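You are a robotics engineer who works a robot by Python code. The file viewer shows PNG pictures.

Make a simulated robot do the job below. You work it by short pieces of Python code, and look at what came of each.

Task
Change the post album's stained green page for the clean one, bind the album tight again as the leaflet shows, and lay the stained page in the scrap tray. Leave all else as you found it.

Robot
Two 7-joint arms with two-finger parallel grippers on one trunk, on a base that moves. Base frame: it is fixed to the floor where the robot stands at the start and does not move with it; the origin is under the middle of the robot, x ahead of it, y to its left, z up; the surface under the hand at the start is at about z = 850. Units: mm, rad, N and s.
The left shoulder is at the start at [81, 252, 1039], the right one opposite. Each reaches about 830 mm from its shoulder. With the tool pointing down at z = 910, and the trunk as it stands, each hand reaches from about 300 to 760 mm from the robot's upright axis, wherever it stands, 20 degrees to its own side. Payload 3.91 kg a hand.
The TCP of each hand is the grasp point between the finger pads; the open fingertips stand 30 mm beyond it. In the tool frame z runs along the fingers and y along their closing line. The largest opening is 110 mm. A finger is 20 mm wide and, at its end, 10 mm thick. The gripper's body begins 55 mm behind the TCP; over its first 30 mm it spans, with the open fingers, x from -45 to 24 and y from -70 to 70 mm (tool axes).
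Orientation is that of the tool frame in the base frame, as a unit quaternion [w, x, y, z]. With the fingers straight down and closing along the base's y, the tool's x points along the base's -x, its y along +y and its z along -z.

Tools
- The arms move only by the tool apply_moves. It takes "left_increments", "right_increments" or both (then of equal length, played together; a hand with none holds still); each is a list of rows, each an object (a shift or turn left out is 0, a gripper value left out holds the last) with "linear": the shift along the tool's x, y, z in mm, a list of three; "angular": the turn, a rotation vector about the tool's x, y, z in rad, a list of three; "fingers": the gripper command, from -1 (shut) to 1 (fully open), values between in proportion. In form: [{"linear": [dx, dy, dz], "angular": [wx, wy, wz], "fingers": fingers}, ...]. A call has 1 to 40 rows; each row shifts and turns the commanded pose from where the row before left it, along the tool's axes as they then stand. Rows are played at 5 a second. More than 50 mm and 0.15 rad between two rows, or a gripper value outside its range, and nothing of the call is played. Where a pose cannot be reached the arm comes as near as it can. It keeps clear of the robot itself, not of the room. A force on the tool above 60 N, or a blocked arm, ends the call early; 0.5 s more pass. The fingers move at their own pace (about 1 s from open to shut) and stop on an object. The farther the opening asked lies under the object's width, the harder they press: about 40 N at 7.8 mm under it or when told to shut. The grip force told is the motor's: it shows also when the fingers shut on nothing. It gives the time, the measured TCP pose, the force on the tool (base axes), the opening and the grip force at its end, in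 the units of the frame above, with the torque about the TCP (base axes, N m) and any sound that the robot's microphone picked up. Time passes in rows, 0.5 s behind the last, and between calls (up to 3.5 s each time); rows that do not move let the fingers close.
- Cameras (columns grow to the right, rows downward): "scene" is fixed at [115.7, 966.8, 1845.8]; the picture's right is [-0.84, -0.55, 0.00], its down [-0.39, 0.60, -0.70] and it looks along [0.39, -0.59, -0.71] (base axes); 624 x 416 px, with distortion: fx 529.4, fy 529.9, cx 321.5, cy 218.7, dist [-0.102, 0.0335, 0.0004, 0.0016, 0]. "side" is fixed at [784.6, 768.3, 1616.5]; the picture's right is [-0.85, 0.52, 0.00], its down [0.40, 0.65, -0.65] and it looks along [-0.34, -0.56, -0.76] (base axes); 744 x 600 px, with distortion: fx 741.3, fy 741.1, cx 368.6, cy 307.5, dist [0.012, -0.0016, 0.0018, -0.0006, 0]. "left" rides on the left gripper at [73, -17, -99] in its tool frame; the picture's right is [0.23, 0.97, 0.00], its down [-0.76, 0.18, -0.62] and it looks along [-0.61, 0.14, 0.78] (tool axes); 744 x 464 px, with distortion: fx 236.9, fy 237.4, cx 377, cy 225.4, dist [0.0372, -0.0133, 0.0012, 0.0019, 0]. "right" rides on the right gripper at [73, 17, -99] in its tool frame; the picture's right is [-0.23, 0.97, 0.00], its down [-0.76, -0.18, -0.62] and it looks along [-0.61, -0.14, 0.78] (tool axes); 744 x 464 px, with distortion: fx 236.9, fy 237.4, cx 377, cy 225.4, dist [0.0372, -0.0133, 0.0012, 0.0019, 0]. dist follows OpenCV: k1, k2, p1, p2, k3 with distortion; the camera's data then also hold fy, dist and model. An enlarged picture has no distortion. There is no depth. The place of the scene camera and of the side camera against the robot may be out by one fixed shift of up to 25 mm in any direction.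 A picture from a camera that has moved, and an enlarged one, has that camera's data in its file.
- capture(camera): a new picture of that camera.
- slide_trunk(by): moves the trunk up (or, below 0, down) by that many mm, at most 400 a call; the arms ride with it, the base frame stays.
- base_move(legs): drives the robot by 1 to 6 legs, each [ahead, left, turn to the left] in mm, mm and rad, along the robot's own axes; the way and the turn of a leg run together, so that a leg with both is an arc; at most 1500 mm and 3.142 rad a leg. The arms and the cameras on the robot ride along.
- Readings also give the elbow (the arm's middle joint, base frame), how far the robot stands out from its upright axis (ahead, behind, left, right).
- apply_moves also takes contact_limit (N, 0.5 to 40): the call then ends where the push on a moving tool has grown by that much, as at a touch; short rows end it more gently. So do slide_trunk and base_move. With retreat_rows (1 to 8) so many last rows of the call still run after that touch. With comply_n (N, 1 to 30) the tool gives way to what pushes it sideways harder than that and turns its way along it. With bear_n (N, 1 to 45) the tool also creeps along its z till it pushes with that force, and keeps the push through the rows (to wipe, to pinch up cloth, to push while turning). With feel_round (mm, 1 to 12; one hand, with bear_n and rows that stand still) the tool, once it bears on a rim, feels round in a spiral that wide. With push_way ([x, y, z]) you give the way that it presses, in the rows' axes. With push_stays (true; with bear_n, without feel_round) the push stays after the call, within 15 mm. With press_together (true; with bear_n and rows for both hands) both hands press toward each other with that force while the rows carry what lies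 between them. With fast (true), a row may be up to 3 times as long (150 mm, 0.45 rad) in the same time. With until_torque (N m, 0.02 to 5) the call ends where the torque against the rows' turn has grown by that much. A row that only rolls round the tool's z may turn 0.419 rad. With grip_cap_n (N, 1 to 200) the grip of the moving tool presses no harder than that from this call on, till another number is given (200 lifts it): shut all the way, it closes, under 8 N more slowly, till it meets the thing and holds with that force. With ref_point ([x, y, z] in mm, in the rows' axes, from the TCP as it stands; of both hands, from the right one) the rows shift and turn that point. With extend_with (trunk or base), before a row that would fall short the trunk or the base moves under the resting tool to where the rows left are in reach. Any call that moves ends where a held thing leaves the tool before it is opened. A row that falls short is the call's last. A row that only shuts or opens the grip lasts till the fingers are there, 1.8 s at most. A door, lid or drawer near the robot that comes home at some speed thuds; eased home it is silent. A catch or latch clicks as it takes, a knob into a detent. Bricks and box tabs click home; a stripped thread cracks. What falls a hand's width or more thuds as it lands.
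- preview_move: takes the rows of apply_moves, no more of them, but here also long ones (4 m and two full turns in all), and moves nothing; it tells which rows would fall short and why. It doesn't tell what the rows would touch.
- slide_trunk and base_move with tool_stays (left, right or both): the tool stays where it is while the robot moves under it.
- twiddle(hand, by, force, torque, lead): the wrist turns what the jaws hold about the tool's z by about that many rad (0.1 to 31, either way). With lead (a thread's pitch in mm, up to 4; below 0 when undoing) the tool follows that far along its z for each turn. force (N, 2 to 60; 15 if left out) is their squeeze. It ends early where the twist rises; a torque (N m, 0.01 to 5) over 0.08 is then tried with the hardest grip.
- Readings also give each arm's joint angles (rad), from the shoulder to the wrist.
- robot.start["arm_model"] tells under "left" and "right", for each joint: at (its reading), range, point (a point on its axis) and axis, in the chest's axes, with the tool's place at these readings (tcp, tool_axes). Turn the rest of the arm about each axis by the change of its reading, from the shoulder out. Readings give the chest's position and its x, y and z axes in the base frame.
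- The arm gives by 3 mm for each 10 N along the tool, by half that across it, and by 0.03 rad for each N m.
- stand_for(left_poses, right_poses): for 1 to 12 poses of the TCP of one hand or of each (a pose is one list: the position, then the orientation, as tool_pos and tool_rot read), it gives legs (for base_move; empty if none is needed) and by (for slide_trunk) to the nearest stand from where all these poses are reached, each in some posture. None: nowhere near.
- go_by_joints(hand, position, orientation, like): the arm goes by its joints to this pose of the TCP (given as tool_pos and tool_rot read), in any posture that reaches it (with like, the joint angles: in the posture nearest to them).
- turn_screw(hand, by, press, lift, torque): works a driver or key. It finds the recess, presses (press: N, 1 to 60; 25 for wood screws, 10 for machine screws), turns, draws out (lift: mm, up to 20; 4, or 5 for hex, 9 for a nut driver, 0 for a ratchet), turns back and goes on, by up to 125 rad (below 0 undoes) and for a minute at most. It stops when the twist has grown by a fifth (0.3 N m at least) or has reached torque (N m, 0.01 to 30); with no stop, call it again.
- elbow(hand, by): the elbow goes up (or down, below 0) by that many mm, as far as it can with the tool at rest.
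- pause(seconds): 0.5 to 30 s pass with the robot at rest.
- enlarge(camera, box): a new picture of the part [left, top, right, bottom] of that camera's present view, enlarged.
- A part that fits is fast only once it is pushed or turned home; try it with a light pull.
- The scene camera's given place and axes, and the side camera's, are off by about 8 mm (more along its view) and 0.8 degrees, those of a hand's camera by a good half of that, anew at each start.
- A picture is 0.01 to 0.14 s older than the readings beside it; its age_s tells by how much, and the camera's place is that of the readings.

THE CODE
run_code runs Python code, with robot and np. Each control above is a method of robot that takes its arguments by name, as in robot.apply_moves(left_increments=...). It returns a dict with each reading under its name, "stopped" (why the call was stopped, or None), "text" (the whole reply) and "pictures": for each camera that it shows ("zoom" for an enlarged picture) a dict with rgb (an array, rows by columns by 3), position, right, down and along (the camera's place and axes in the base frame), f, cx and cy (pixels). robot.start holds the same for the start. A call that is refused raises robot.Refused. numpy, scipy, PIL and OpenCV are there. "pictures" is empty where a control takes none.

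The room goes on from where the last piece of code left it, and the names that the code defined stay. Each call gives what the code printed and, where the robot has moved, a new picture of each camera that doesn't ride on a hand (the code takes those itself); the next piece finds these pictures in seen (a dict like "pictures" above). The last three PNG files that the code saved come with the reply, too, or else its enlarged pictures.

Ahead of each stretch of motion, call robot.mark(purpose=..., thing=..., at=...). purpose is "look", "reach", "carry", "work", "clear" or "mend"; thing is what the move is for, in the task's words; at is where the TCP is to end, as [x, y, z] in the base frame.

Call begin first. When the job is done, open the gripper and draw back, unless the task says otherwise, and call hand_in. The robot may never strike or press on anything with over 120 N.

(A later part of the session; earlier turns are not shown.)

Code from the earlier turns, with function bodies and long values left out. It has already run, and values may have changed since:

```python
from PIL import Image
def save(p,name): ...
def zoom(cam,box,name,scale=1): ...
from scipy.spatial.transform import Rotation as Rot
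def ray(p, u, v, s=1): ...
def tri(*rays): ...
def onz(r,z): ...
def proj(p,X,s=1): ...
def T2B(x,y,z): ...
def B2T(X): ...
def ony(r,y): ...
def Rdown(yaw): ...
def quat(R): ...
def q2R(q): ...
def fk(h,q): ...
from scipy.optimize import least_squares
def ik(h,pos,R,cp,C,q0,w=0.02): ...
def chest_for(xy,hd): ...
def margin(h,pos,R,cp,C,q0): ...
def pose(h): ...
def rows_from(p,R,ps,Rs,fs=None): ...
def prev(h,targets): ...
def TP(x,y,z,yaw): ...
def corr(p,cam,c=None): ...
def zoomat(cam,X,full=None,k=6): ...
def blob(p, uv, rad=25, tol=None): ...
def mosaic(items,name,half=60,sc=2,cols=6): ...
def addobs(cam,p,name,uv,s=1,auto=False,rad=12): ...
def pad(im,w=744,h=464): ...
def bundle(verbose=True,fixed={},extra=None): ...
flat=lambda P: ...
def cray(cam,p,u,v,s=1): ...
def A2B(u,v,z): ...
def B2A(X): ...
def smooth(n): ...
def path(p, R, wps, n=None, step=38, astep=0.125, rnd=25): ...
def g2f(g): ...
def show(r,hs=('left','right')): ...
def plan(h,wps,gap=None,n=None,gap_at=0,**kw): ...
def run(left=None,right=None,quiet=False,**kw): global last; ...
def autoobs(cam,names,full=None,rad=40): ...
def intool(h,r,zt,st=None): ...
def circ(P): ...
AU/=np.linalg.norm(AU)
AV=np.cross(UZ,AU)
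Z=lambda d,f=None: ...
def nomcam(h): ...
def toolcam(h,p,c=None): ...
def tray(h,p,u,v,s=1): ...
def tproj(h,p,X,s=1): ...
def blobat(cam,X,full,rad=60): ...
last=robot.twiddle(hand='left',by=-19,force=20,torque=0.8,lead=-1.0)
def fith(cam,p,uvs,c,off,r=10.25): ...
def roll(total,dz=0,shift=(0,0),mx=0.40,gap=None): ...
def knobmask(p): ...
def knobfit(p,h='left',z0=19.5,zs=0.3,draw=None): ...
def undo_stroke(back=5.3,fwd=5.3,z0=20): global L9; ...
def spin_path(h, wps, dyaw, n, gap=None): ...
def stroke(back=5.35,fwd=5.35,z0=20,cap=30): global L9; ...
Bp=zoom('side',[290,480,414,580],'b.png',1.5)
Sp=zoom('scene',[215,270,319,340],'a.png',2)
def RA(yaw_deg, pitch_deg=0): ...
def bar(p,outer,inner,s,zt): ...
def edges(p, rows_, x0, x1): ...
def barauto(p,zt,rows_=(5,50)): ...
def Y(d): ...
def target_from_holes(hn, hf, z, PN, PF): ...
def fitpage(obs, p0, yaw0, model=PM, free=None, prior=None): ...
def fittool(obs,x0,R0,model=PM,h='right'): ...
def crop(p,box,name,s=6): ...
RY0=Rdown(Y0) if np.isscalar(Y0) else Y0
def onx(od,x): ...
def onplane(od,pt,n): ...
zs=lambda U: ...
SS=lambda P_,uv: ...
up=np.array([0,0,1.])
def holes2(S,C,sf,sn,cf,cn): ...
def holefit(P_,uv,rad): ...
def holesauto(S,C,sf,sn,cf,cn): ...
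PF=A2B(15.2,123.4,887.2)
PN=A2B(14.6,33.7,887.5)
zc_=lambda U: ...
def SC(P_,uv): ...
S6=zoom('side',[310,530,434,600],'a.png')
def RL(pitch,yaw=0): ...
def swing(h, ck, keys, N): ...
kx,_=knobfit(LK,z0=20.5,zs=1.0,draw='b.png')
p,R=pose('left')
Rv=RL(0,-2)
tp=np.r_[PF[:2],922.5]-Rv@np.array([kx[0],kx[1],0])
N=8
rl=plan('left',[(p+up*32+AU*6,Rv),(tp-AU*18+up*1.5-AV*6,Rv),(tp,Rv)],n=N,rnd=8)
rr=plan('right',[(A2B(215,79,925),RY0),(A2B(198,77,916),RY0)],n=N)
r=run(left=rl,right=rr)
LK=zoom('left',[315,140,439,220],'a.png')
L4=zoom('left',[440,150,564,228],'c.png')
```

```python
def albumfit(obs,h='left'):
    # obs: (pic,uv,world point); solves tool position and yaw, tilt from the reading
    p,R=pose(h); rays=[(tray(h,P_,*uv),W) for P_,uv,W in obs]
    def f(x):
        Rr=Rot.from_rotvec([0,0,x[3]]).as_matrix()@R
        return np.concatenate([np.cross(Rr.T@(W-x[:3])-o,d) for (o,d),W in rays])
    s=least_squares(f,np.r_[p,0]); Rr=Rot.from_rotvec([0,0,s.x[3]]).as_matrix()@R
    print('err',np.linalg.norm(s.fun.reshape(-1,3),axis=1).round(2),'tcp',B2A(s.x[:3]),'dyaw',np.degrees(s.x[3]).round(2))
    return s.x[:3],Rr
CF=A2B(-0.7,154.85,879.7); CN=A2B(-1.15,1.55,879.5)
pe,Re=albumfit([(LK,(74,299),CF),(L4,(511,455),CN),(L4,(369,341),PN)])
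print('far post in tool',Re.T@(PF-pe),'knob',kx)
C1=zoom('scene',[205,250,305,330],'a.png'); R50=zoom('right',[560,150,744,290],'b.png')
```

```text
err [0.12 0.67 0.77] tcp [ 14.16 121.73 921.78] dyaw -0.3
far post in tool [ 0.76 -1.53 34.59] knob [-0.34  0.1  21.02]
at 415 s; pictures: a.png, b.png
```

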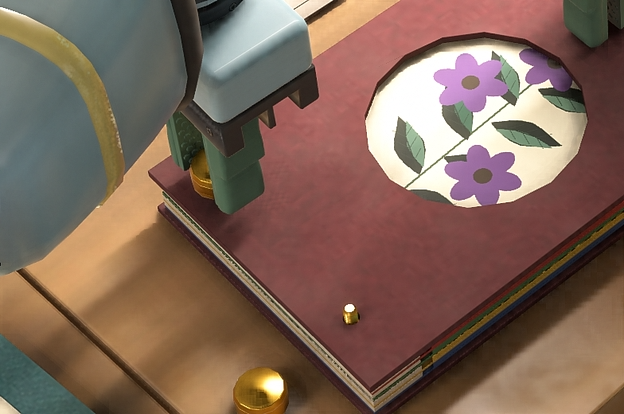

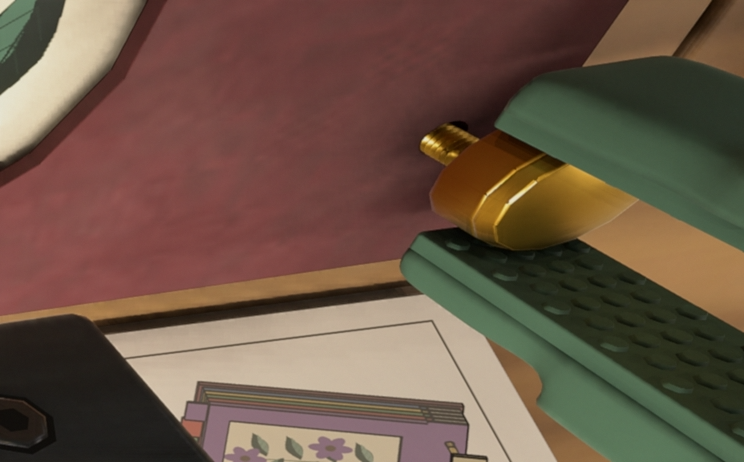

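```python
robot.mark(purpose='work',thing='post album',at=A2B(198,77,910).tolist())
r=run(right=[Z(2),Z(1.5),Z(1),Z(1),Z(1)],contact_limit=3,quiet=True)
r=run(right=[{},{},{}],bear_n=14,push_stays=True)
robot.mark(purpose='carry',thing='far knob',at=np.r_[PF[:2],915].tolist())
r=run(left=[{'linear':[0.7,-0.8,0.8]},{'linear':[0.3,-0.4,0.8]}],contact_limit=3)
LK=zoom('left',[315,140,439,220],'a.png'); L4=zoom('left',[440,150,564,228],'c.png'); R50=zoom('right',[600,160,724,238],'b.png')
```

```text
t 418.1 stopped: None
  right [586.1 301.3 910. ] A [196.49  77.27 910.  ] yawA -90.00 tilt [-0.03  0.23] F [-0.7, -1.6, 12.7] T [0.05, 0.05, 0.04] gap 5.9 grip 0.0 q [ 2.28  0.33 -1.52  1.94  1.71 -1.61  1.77]
  >> right joints allow a turn about the tool's z of: [1.222, -4.712]
t 419.3 stopped: None
  left [669.9 466.  922.2] A [ 17.36 122.66 922.2 ] yawA -1.63 tilt [0.38 0.28] F [0.1, -0.4, -0.4] T [-0.01, -0.02, -0.01] gap 21.7 grip 40.1 q [-0.78  2.49  1.53  1.88  1.75 -1.59  2.62]
  >> left joints allow a turn about the tool's z of: [5.585, -0.349]
at 419 s; pictures: scene, side, a.png, c.png, b.png
```

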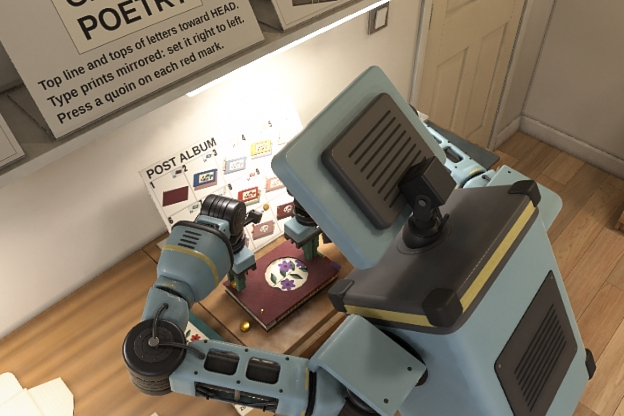

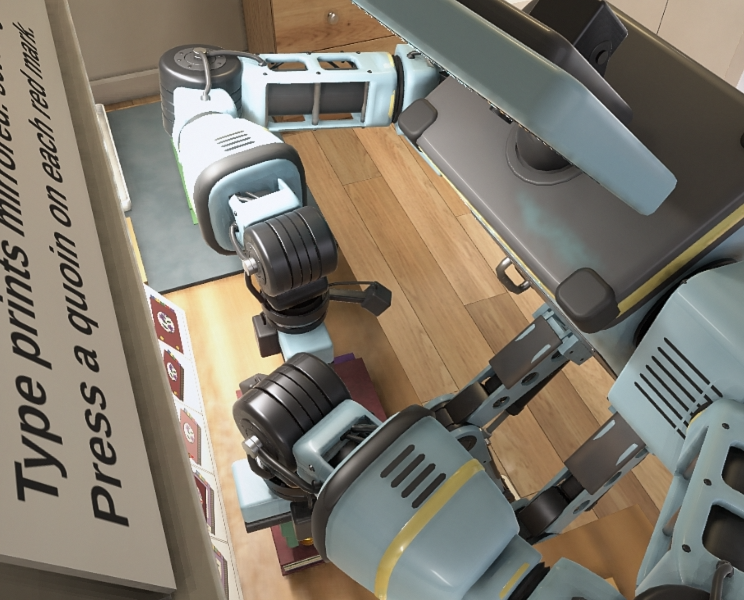

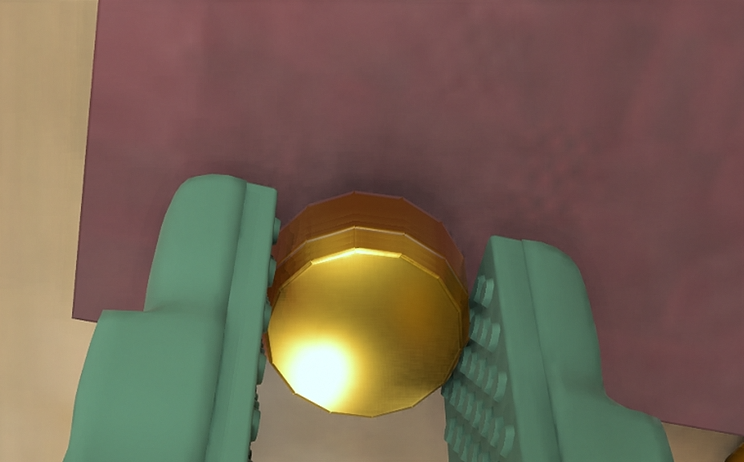

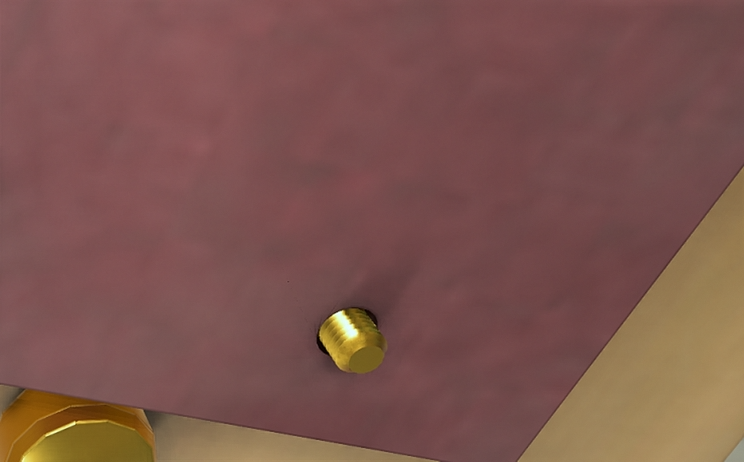

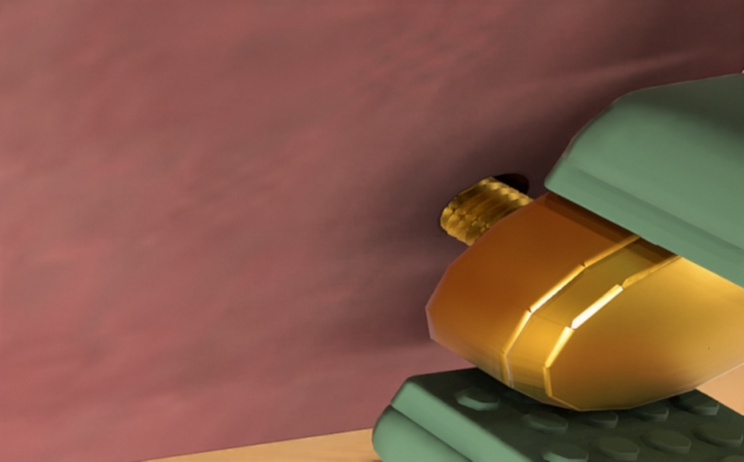

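```python
pe,Re=albumfit([(LK,(72,318),CF),(L4,(507.7,473),CN),(L4,(367,359),PN)])
print('far post in tool',Re.T@(PF-pe),'knob',kx)
pe2,Re2=albumfit([(LK,(72,318),CF),(L4,(507.7,473),CN)])
print('far post in tool',Re2.T@(PF-pe2),'near post from this',B2A(pe2+Re2@onplane(tray('left',L4,367,359),Re2.T@(PN-pe2),Re2.T@up)))
```

```text
err [0.16 0.76 0.9 ] tcp [ 16.   121.83 920.46] dyaw -0.29
far post in tool [-1.06 -1.37 33.27] knob [-0.34  0.1  21.02]
err [0. 0.] tcp [ 15.95 122.07 919.94] dyaw -0.02
far post in tool [-1.   -1.14 32.74] near post from this [ 16.23  35.04 887.5 ]
at 419 s; pictures: none, as the robot has not moved
```

```python
pics={k:v for k,v in globals().items() if isinstance(v,dict) and 'rgb' in v}
for k,v in pics.items():
    pos=np.array(v['position']); 
    if pos[2]>1500: print(k,'side' if pos[0]>500 else 'scene',round(v['f']),np.round(v['along'],3),end=' | ')
print()
O=lambda uv,z: B2A(pe2+Re2@onplane(tray('left',L4,*uv),Re2.T@(np.r_[pe2[:2],z]-pe2),Re2.T@up))
print('hole',O((348,331),879.5),[O((367,359),z).round(2).tolist() for z in (885,886,887)])
crop(L4,(300,290,410,390),'a.png',7)
```

```text
A scene 1974 [ 0.39 -0.59 -0.71] | B side 1794 [-0.34 -0.56 -0.76] | A2 scene 1966 [ 0.39 -0.59 -0.71] | B2 side 2127 [-0.34 -0.56 -0.76] | Z1 scene 2704 [ 0.39 -0.59 -0.71] | Z2 side 3368 [-0.34 -0.56 -0.76] | S scene 529 [ 0.39 -0.59 -0.71] | D side 741 [-0.34 -0.56 -0.76] | S4 side 7884 [-0.34 -0.56 -0.76] | An scene 1974 [ 0.39 -0.59 -0.71] | Bn side 1794 [-0.34 -0.56 -0.76] | Bk side 4456 [-0.34 -0.56 -0.76] | Bp side 4453 [-0.34 -0.56 -0.76] | Sp scene 3084 [ 0.39 -0.59 -0.71] | Sp2 scene 1974 [ 0.39 -0.59 -0.71] | Sp3 scene 1974 [ 0.39 -0.59 -0.71] | Bp3 side 1794 [-0.34 -0.56 -0.76] | Bc side 2352 [-0.34 -0.56 -0.76] | Bp4 side 1794 [-0.34 -0.56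 -0.76] | Sp4 scene 1974 [ 0.39 -0.59 -0.71] | Bc2 side 2352 [-0.34 -0.56 -0.76] | Bc3 side 2352 [-0.34 -0.56 -0.76] | Bp5 side 1791 [-0.34 -0.56 -0.76] | Bs side 3724 [-0.34 -0.56 -0.76] | S1 side 5528 [-0.34 -0.56 -0.76] | C1 scene 2704 [ 0.39 -0.59 -0.71] | S2 side 4453 [-0.34 -0.56 -0.76] | S3 side 3942 [-0.34 -0.56 -0.76] | S5 side 7884 [-0.34 -0.56 -0.76] | C2 scene 1928 [ 0.39 -0.59 -0.71] | S6 side 4459 [-0.34 -0.56 -0.76] | 
hole [ 15.07  33.38 879.5 ] [[14.83, 33.15, 885.0], [15.39, 33.91, 886.0], [15.95, 34.67, 887.0]]
at 419 s; pictures: a.png
```

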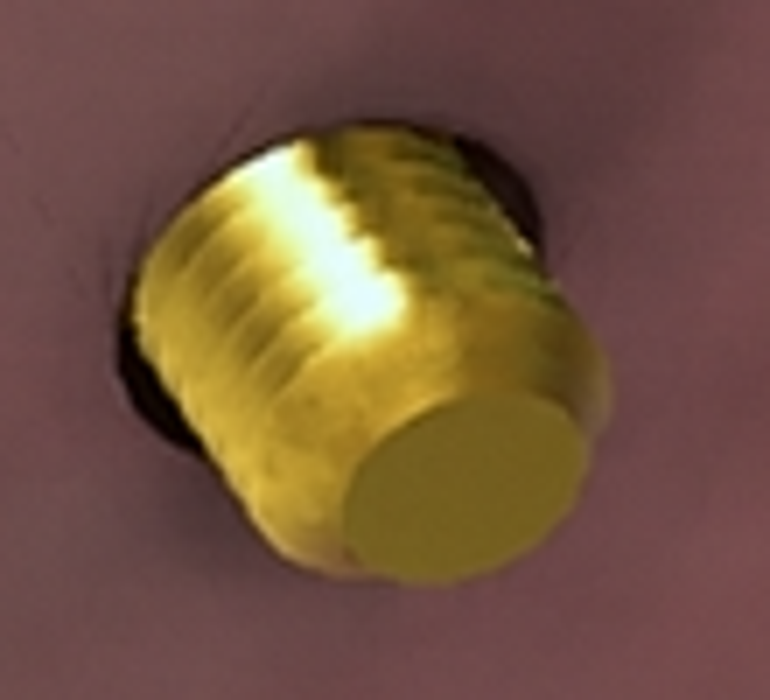

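```python
Image.fromarray(Bp['rgb']).save('a.png'); Image.fromarray(S6['rgb']).save('b.png'); Image.fromarray(Sp['rgb']).save('c.png')
print(Bp['cx'],Bp['cy'],S6['cx'],S6['cy'])
```

```text
471.3 -1031.7 351.2 -1242.6
at 419 s; pictures: a.png, b.png, c.png
```

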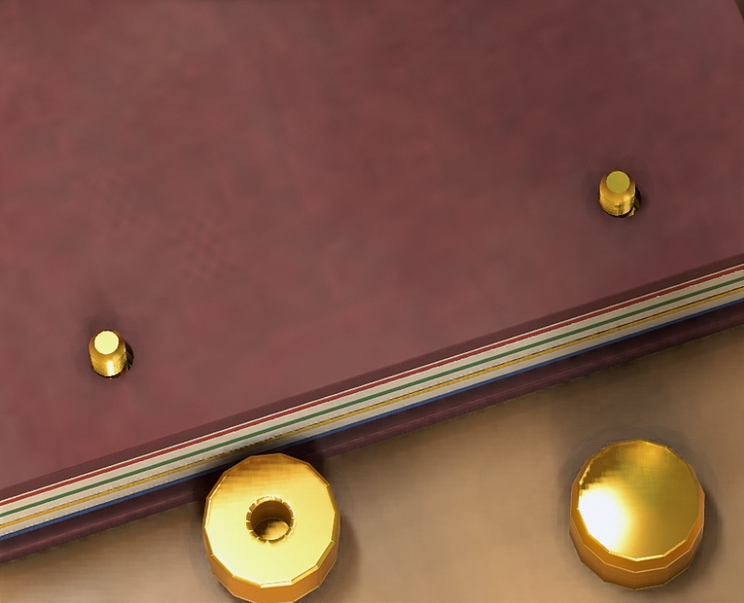

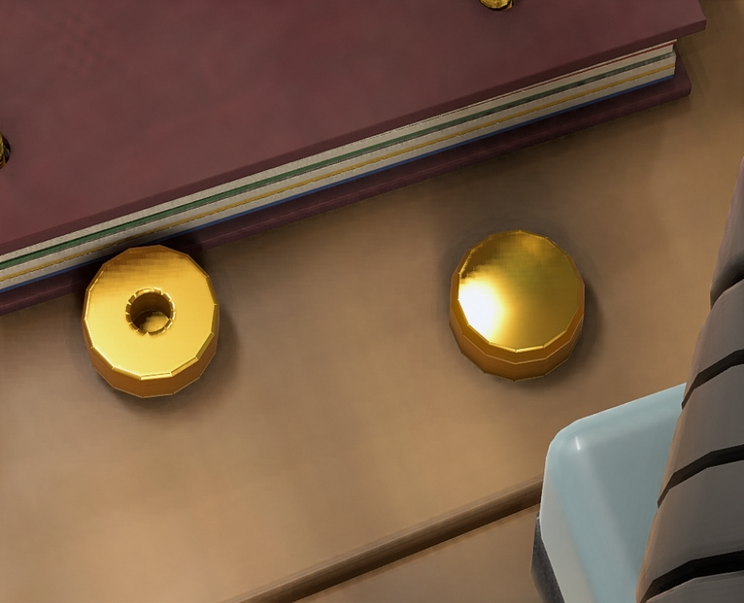

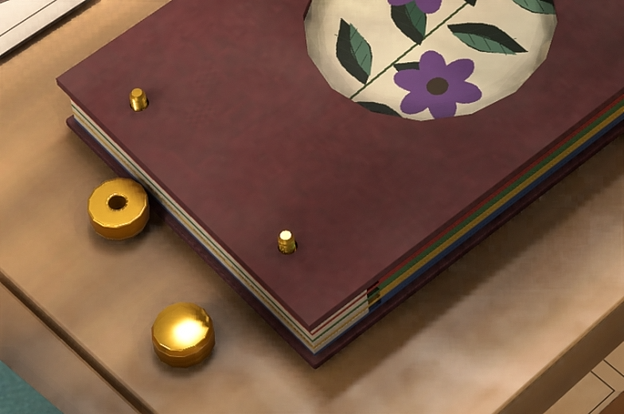

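```python
r=run(left=[{'linear':[0,-1.0,0.8]},Z(1.0),Z(1.0),Z(0.8),Z(0.8),Z(0.8),Z(0.8),Z(0.8),Z(0.8)],contact_limit=4,comply_n=1.0)
LK=zoom('left',[315,140,439,220],'a.png'); L4=zoom('left',[440,160,564,238],'c.png'); R50=zoom('right',[600,160,724,238],'b.png')
```

```text
t 421.5 stopped: stopped in row 9 (left hand): the force on the tool changed by as much as was asked; the commanded pose now lies on the row's line, as far along as the tool got
  left [671.9 467.7 915.7] A [ 15.26 124.24 915.7 ] yawA -1.63 tilt [0.38 0.28] F [1.9, 0.4, -1.0] T [0.03, 0.02, 0.03] gap 21.3 grip 39.8 q [-0.79  2.49  1.52  1.88  1.74 -1.58  2.62]
  >> left joints allow a turn about the tool's z of: [5.585, -0.349]
  >> stopped in row 9 (left hand): the force on the tool changed by as much as was asked; the commanded pose now lies on the row's line, as far along as the tool got
at 422 s; pictures: scene, side, a.png, c.png, b.png
```

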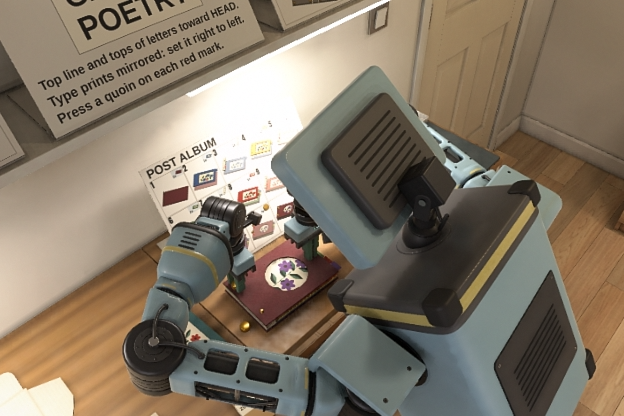

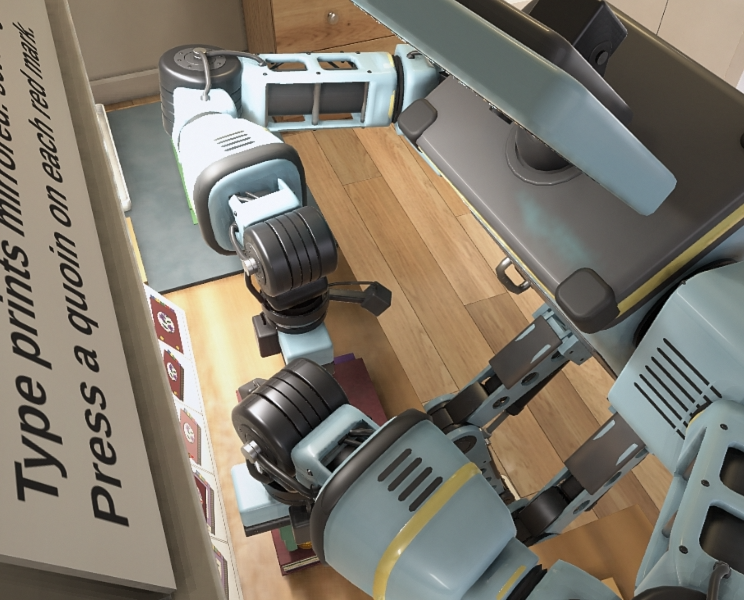

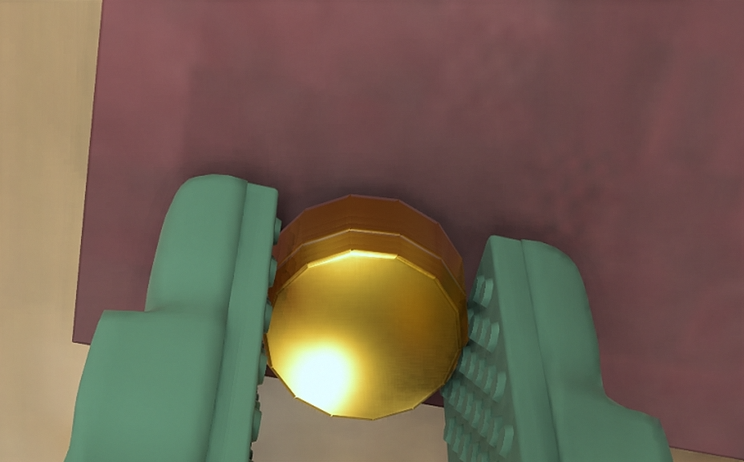

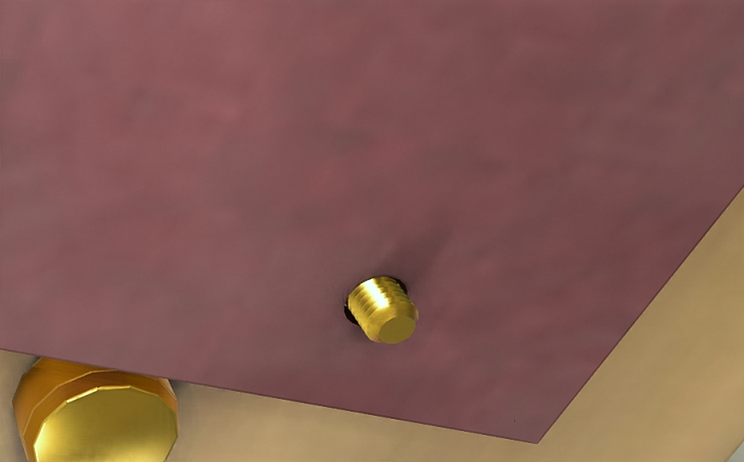

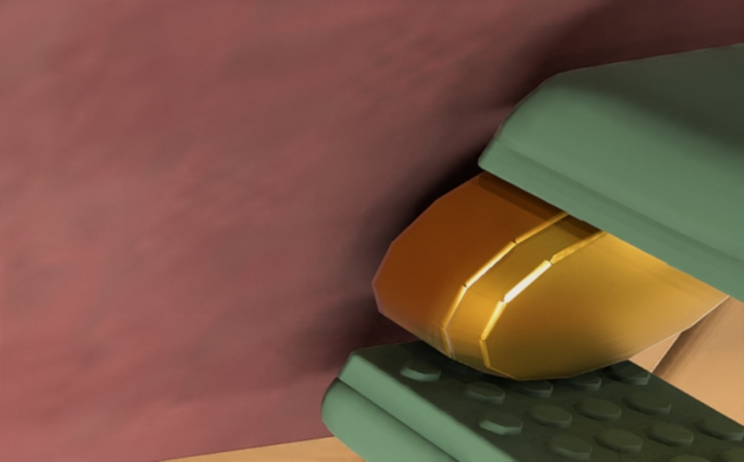

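```python
pe2,Re2=albumfit([(LK,(72,341),CF),(L4,(537,442),CN)])
PF2=PF+AU*0.6-AV*0.1
print('far post in tool',Re2.T@(PF2-pe2),'cover at tool z',pe2[2]-879.6)
kx,_=knobfit(LK,z0=21,zs=0.3); print(kx)
```

```text
err [0. 0.] tcp [ 15.42 123.05 914.15] dyaw 0.11
far post in tool [ 0.19 -0.12 26.95] cover at tool z 34.550395256503975
[-1.16  0.24 21.57]
at 422 s; pictures: none, as the robot has not moved
```

```python
robot.mark(purpose='work',thing='far knob',at=np.r_[PF[:2],911].tolist())
r=run(left=roll(5.35),bear_n=4,until_torque=0.2)
print(r['right_contact_force'])
LK=zoom('left',[315,140,439,220],'a.png'); R50=zoom('right',[600,160,724,238],'b.png')
```

```text
t 425.7 stopped: None
  left [671.5 467.9 915.5] A [ 15.15 123.81 915.5 ] yawA 51.67 tilt [0.35 0.51] F [2.1, 0.4, 3.0] T [-0.02, 0.02, -0.01] gap 21.0 grip 40.0 q [-0.75  2.49  1.47  1.88  1.76 -1.55 -2.74]
  >> left joints allow a turn about the tool's z of: [0.175, -5.76]
[-0.1, -1.6, 14.0]
at 426 s; pictures: scene, side, a.png, b.png
```

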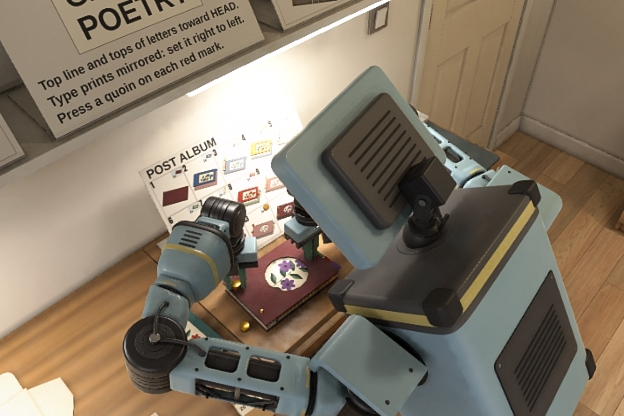

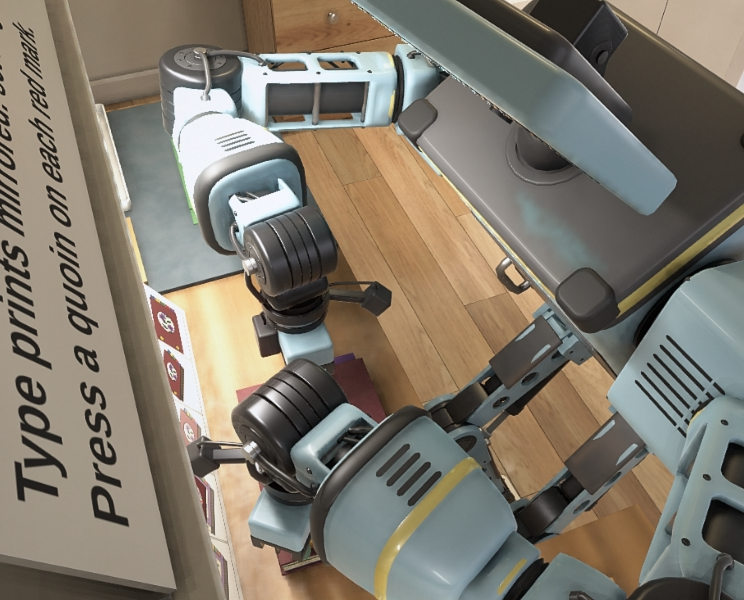

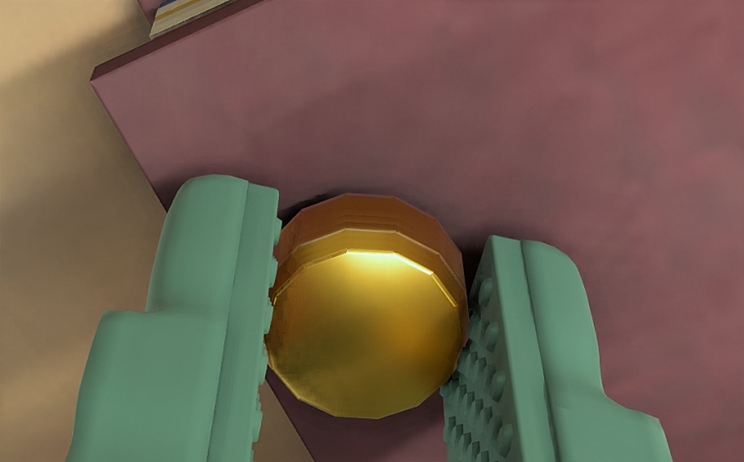

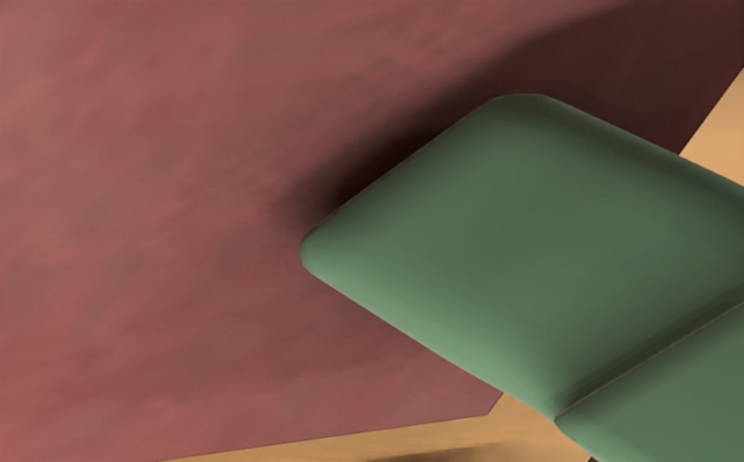

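```python
r=run(left=[Z(-1.0,g2f(30))]+roll(-5.35))
LK=zoom('left',[315,140,439,220],'a.png'); L4=zoom('left',[440,160,564,238],'c.png'); R51=zoom('right',[600,160,724,238],'b.png')
kx,_=knobfit(LK,z0=21,zs=1.0); print(kx)
```

```text
t 429.3 stopped: None
  left [671.  466.5 913.6] A [ 16.63 123.63 913.6 ] yawA -1.63 tilt [0.31 0.19] F [-0.1, 0.5, -0.8] T [0.01, -0.01, -0.01] gap 30.0 grip 0.0 q [-0.52  2.55  1.17  1.88  1.91 -1.34  2.56]
  >> left joints allow a turn about the tool's z of: [5.585, -0.349]
[-1.58 -0.66 19.7 ]
at 429 s; pictures: scene, side, a.png, c.png, b.png
```

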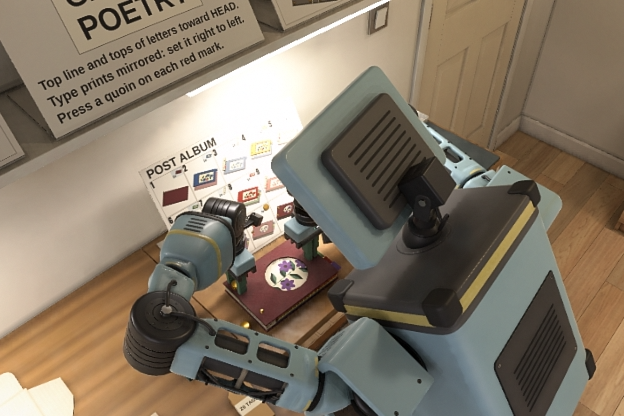

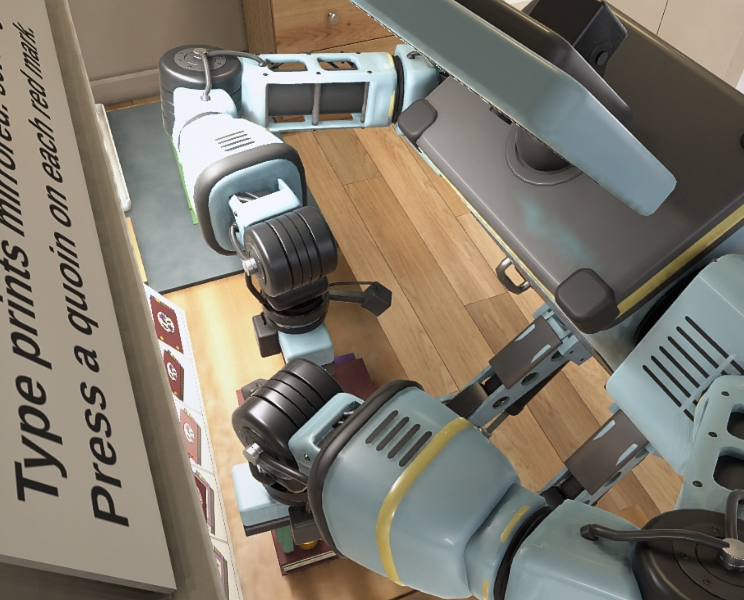

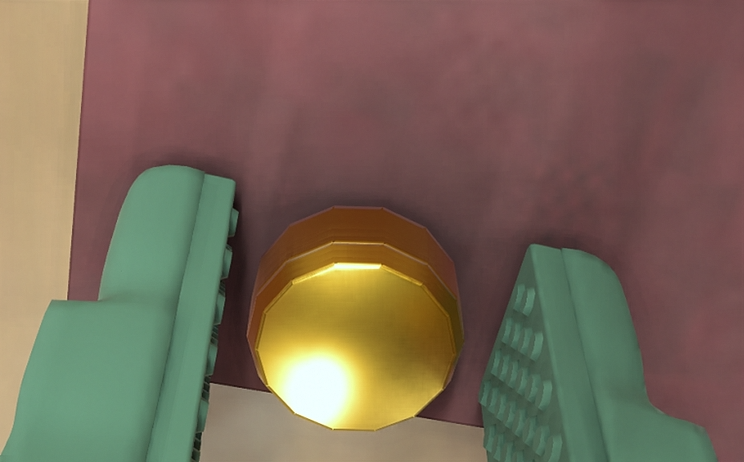

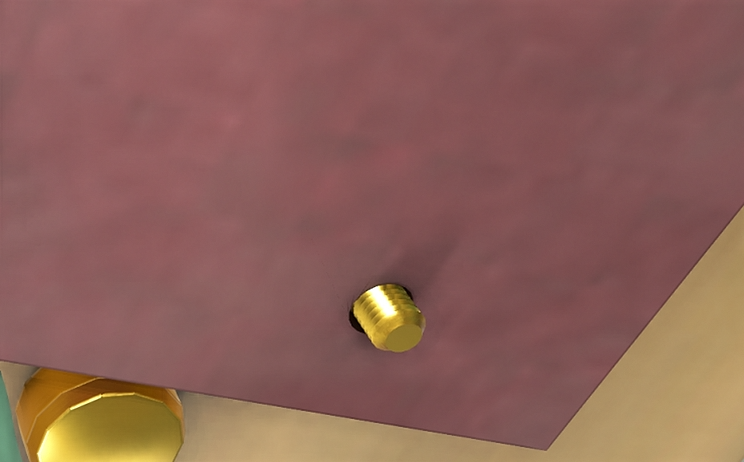

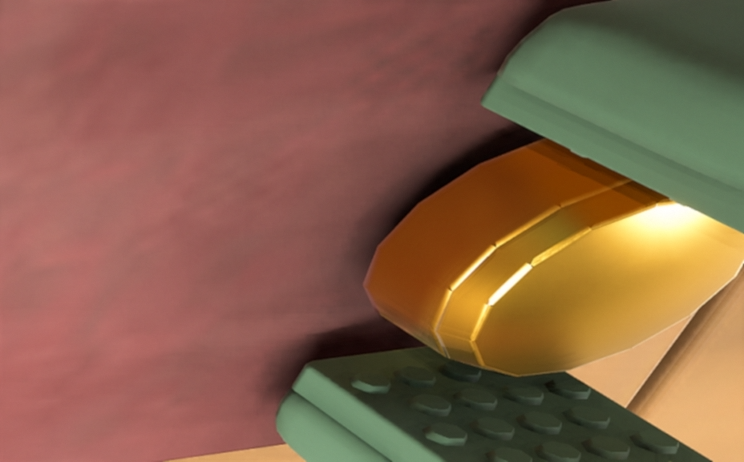

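```python
def stroke(kx,tq=0.2,ang=5.35):
    d=np.array([kx[0]*0.7,kx[1]*0.7,(kx[2]-20.6)*0.8])
    run(left=[{'linear':d.tolist(),'fingers':g2f(24.5)},{'fingers':-1}],quiet=True)
    r=run(left=roll(ang,ang/2/np.pi),until_torque=tq)
    print('right F',r['right_contact_force'],'left Tz',r['left_ft_torque'])
    return r
def back(ang=5.35):
    r=run(left=[{'fingers':g2f(30)}]+roll(-ang),quiet=True)
    LK=zoom('left',[315,140,439,220],'a.png'); R_=zoom('right',[600,160,724,238],'b.png')
    kx,e=knobfit(LK,z0=20.5,zs=1.0); print('knob',kx,round(e,2),'q7',r['left_joint angles'][6]); return kx
r=stroke(kx)
if not r['stopped']: kx=back()
```

```text
t 433.1 stopped: None
  left [672.6 466.9 912.5] A [ 15.89 125.1  912.5 ] yawA 51.41 tilt [0.36 0.03] F [-1.9, -0.7, -1.5] T [-0.05, 0.01, 0.0] gap 20.9 grip 39.9 q [-0.81  2.49  1.53  1.87  1.73 -1.59 -2.74]
  >> left joints allow a turn about the tool's z of: [0.175, -5.76]
right F [0.0, 0.8, 12.5] left Tz [-0.05, 0.01, 0.0]
knob [ 0.45 -0.09 20.07] 0.83 q7 2.56
at 437 s; pictures: scene, side, a.png, b.png
```

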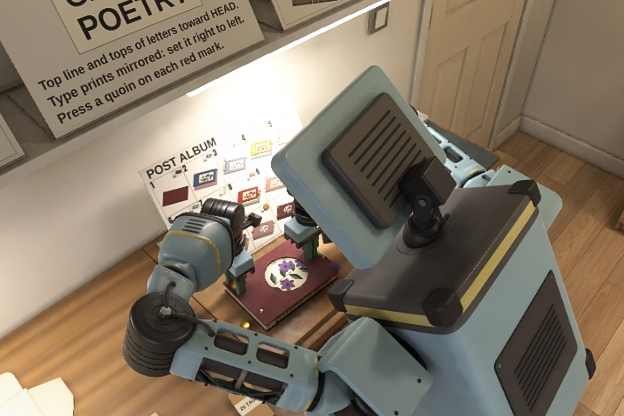

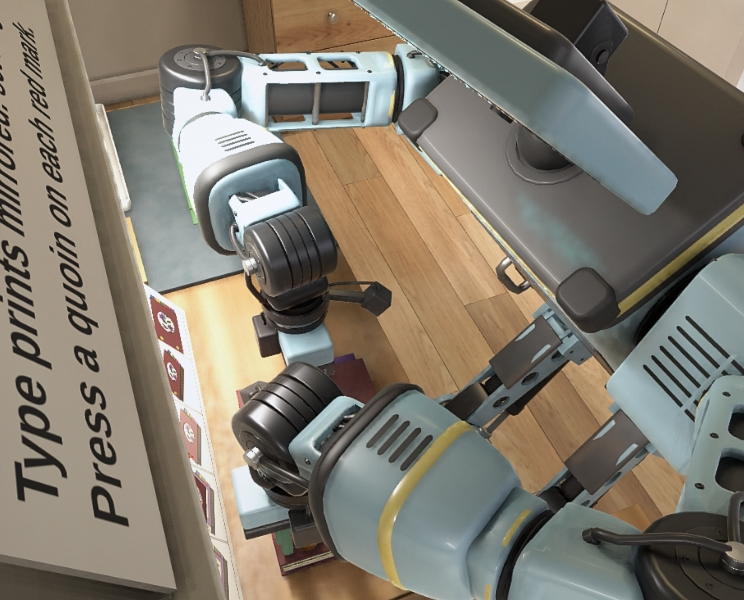

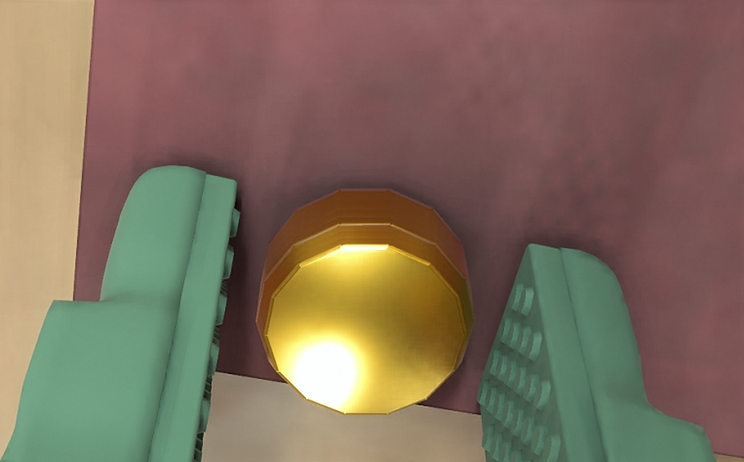

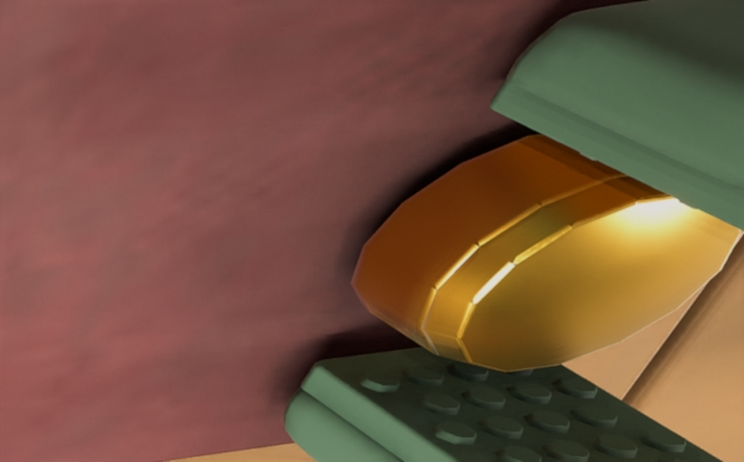

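```python
r=stroke(kx,tq=0.12)
if not r['stopped']: kx=back()
```

```text
t 441.0 stopped: None
  left [672.8 467.9 911.9] A [ 14.87 125.07 911.9 ] yawA 51.56 tilt [0.19 0.31] F [0.6, 3.2, 1.5] T [0.02, 0.03, 0.01] gap 20.7 grip 40.2 q [-0.81  2.49  1.53  1.87  1.72 -1.59 -2.73]
  >> left joints allow a turn about the tool's z of: [0.175, -5.76]
right F [0.0, -3.1, 15.5] left Tz [0.02, 0.03, 0.01]
knob [-0.42 -0.69 19.69] 0.96 q7 2.56
at 445 s; pictures: scene, side, a.png, b.png
```

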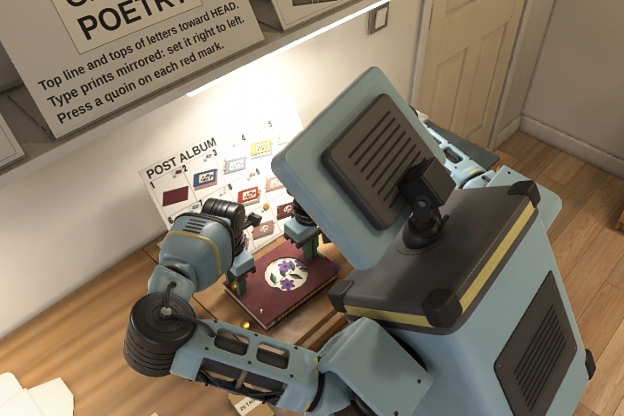

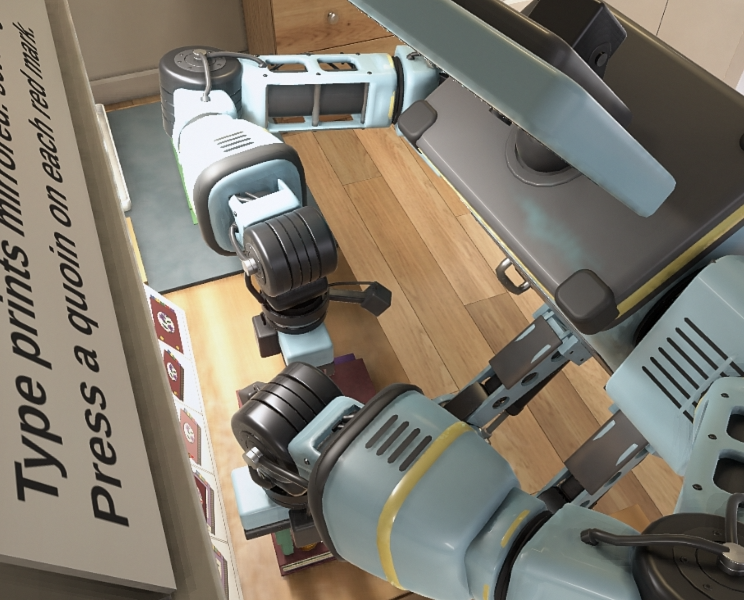

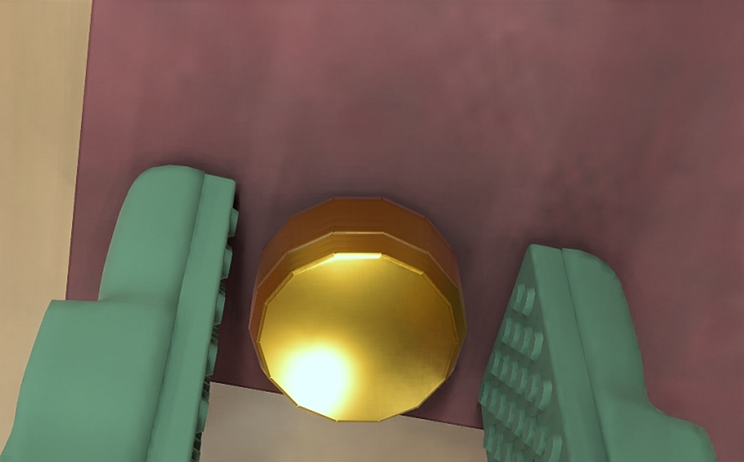

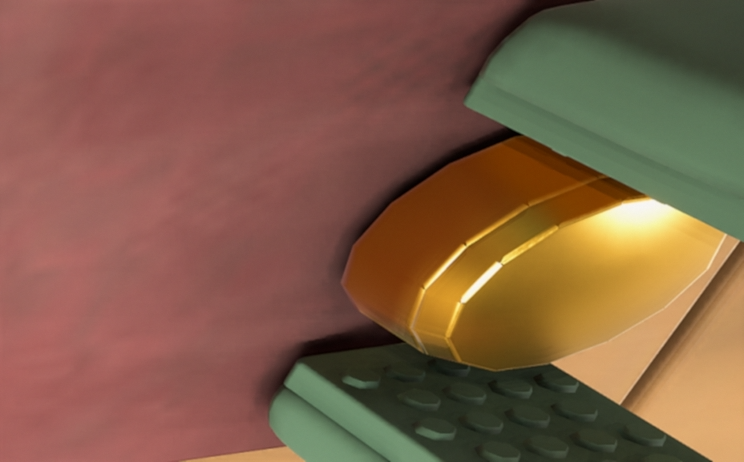

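```python
kx[2]-=0.3
r=stroke(kx,tq=0.12)
if not r['stopped']: kx=back()
else: R_=zoom('right',[600,160,724,238],'b.png')
```

```text
t 449.1 stopped: None
  left [672.5 467.9 911.2] A [ 14.93 124.78 911.2 ] yawA 51.41 tilt [0.03 0.11] F [0.0, 0.7, -1.5] T [0.03, 0.02, 0.01] gap 21.6 grip 40.2 q [-0.81  2.49  1.53  1.87  1.73 -1.59 -2.74]
  >> left joints allow a turn about the tool's z of: [0.175, -5.76]
right F [-0.3, -0.5, 13.0] left Tz [0.03, 0.02, 0.01]
knob [ 0.13 -0.27 20.93] 0.91 q7 2.564
at 453 s; pictures: scene, side, a.png, b.png
```

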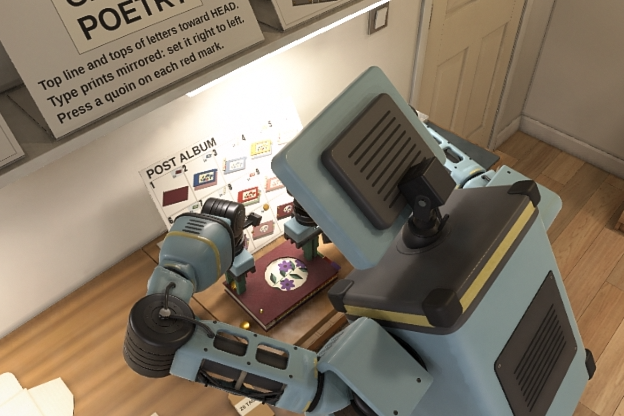

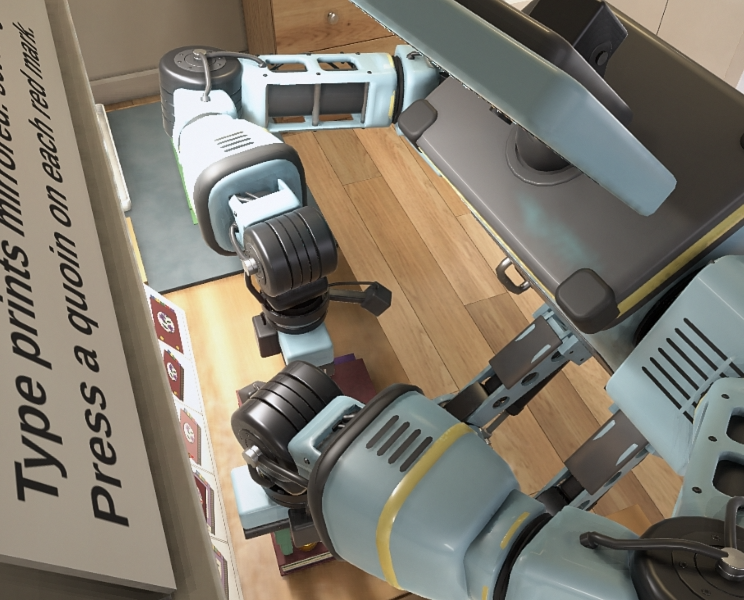

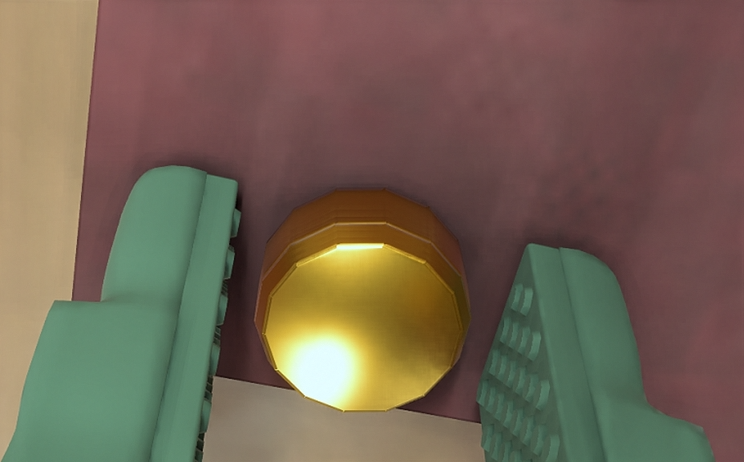

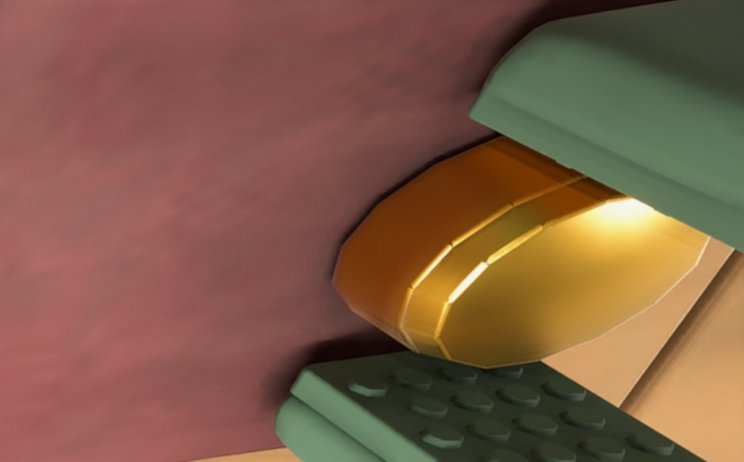

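```python
run(left=[{'linear':[0.1,-0.2,0.0],'fingers':g2f(24.5)},{'fingers':-1}],quiet=True)
j0=last['left_joint angles'][6]
r=run(left=roll(5.35,0.7,mx=0.25),until_torque=0.12)
print('turned',j0-r['left_joint angles'][6],'right F',r['right_contact_force'],r['right_ft_torque'])
R_=zoom('right',[600,160,724,238],'b.png')
```

```text
t 457.5 stopped: stopped in row 17 (left hand): the torque grew by the amount asked; the commanded pose is now the measured one
  left [673.7 466.9 912.1] A [ 15.64 126.17 912.1 ] yawA 153.93 tilt [ 0.23 -0.11] F [2.3, 0.8, 0.1] T [0.03, 0.02, -0.09] gap 21.5 grip 40.3 q [-0.74  2.5   1.44  1.87  1.77 -1.53 -0.96]
  >> left joints allow a turn about the tool's z of: [1.92, -4.014]
  >> stopped in row 17 (left hand): the torque grew by the amount asked; the commanded pose is now the measured one
turned 3.526 right F [-0.6, 0.4, 13.1] [0.08, 0.04, -0.1]
at 457 s; pictures: scene, side, b.png
```

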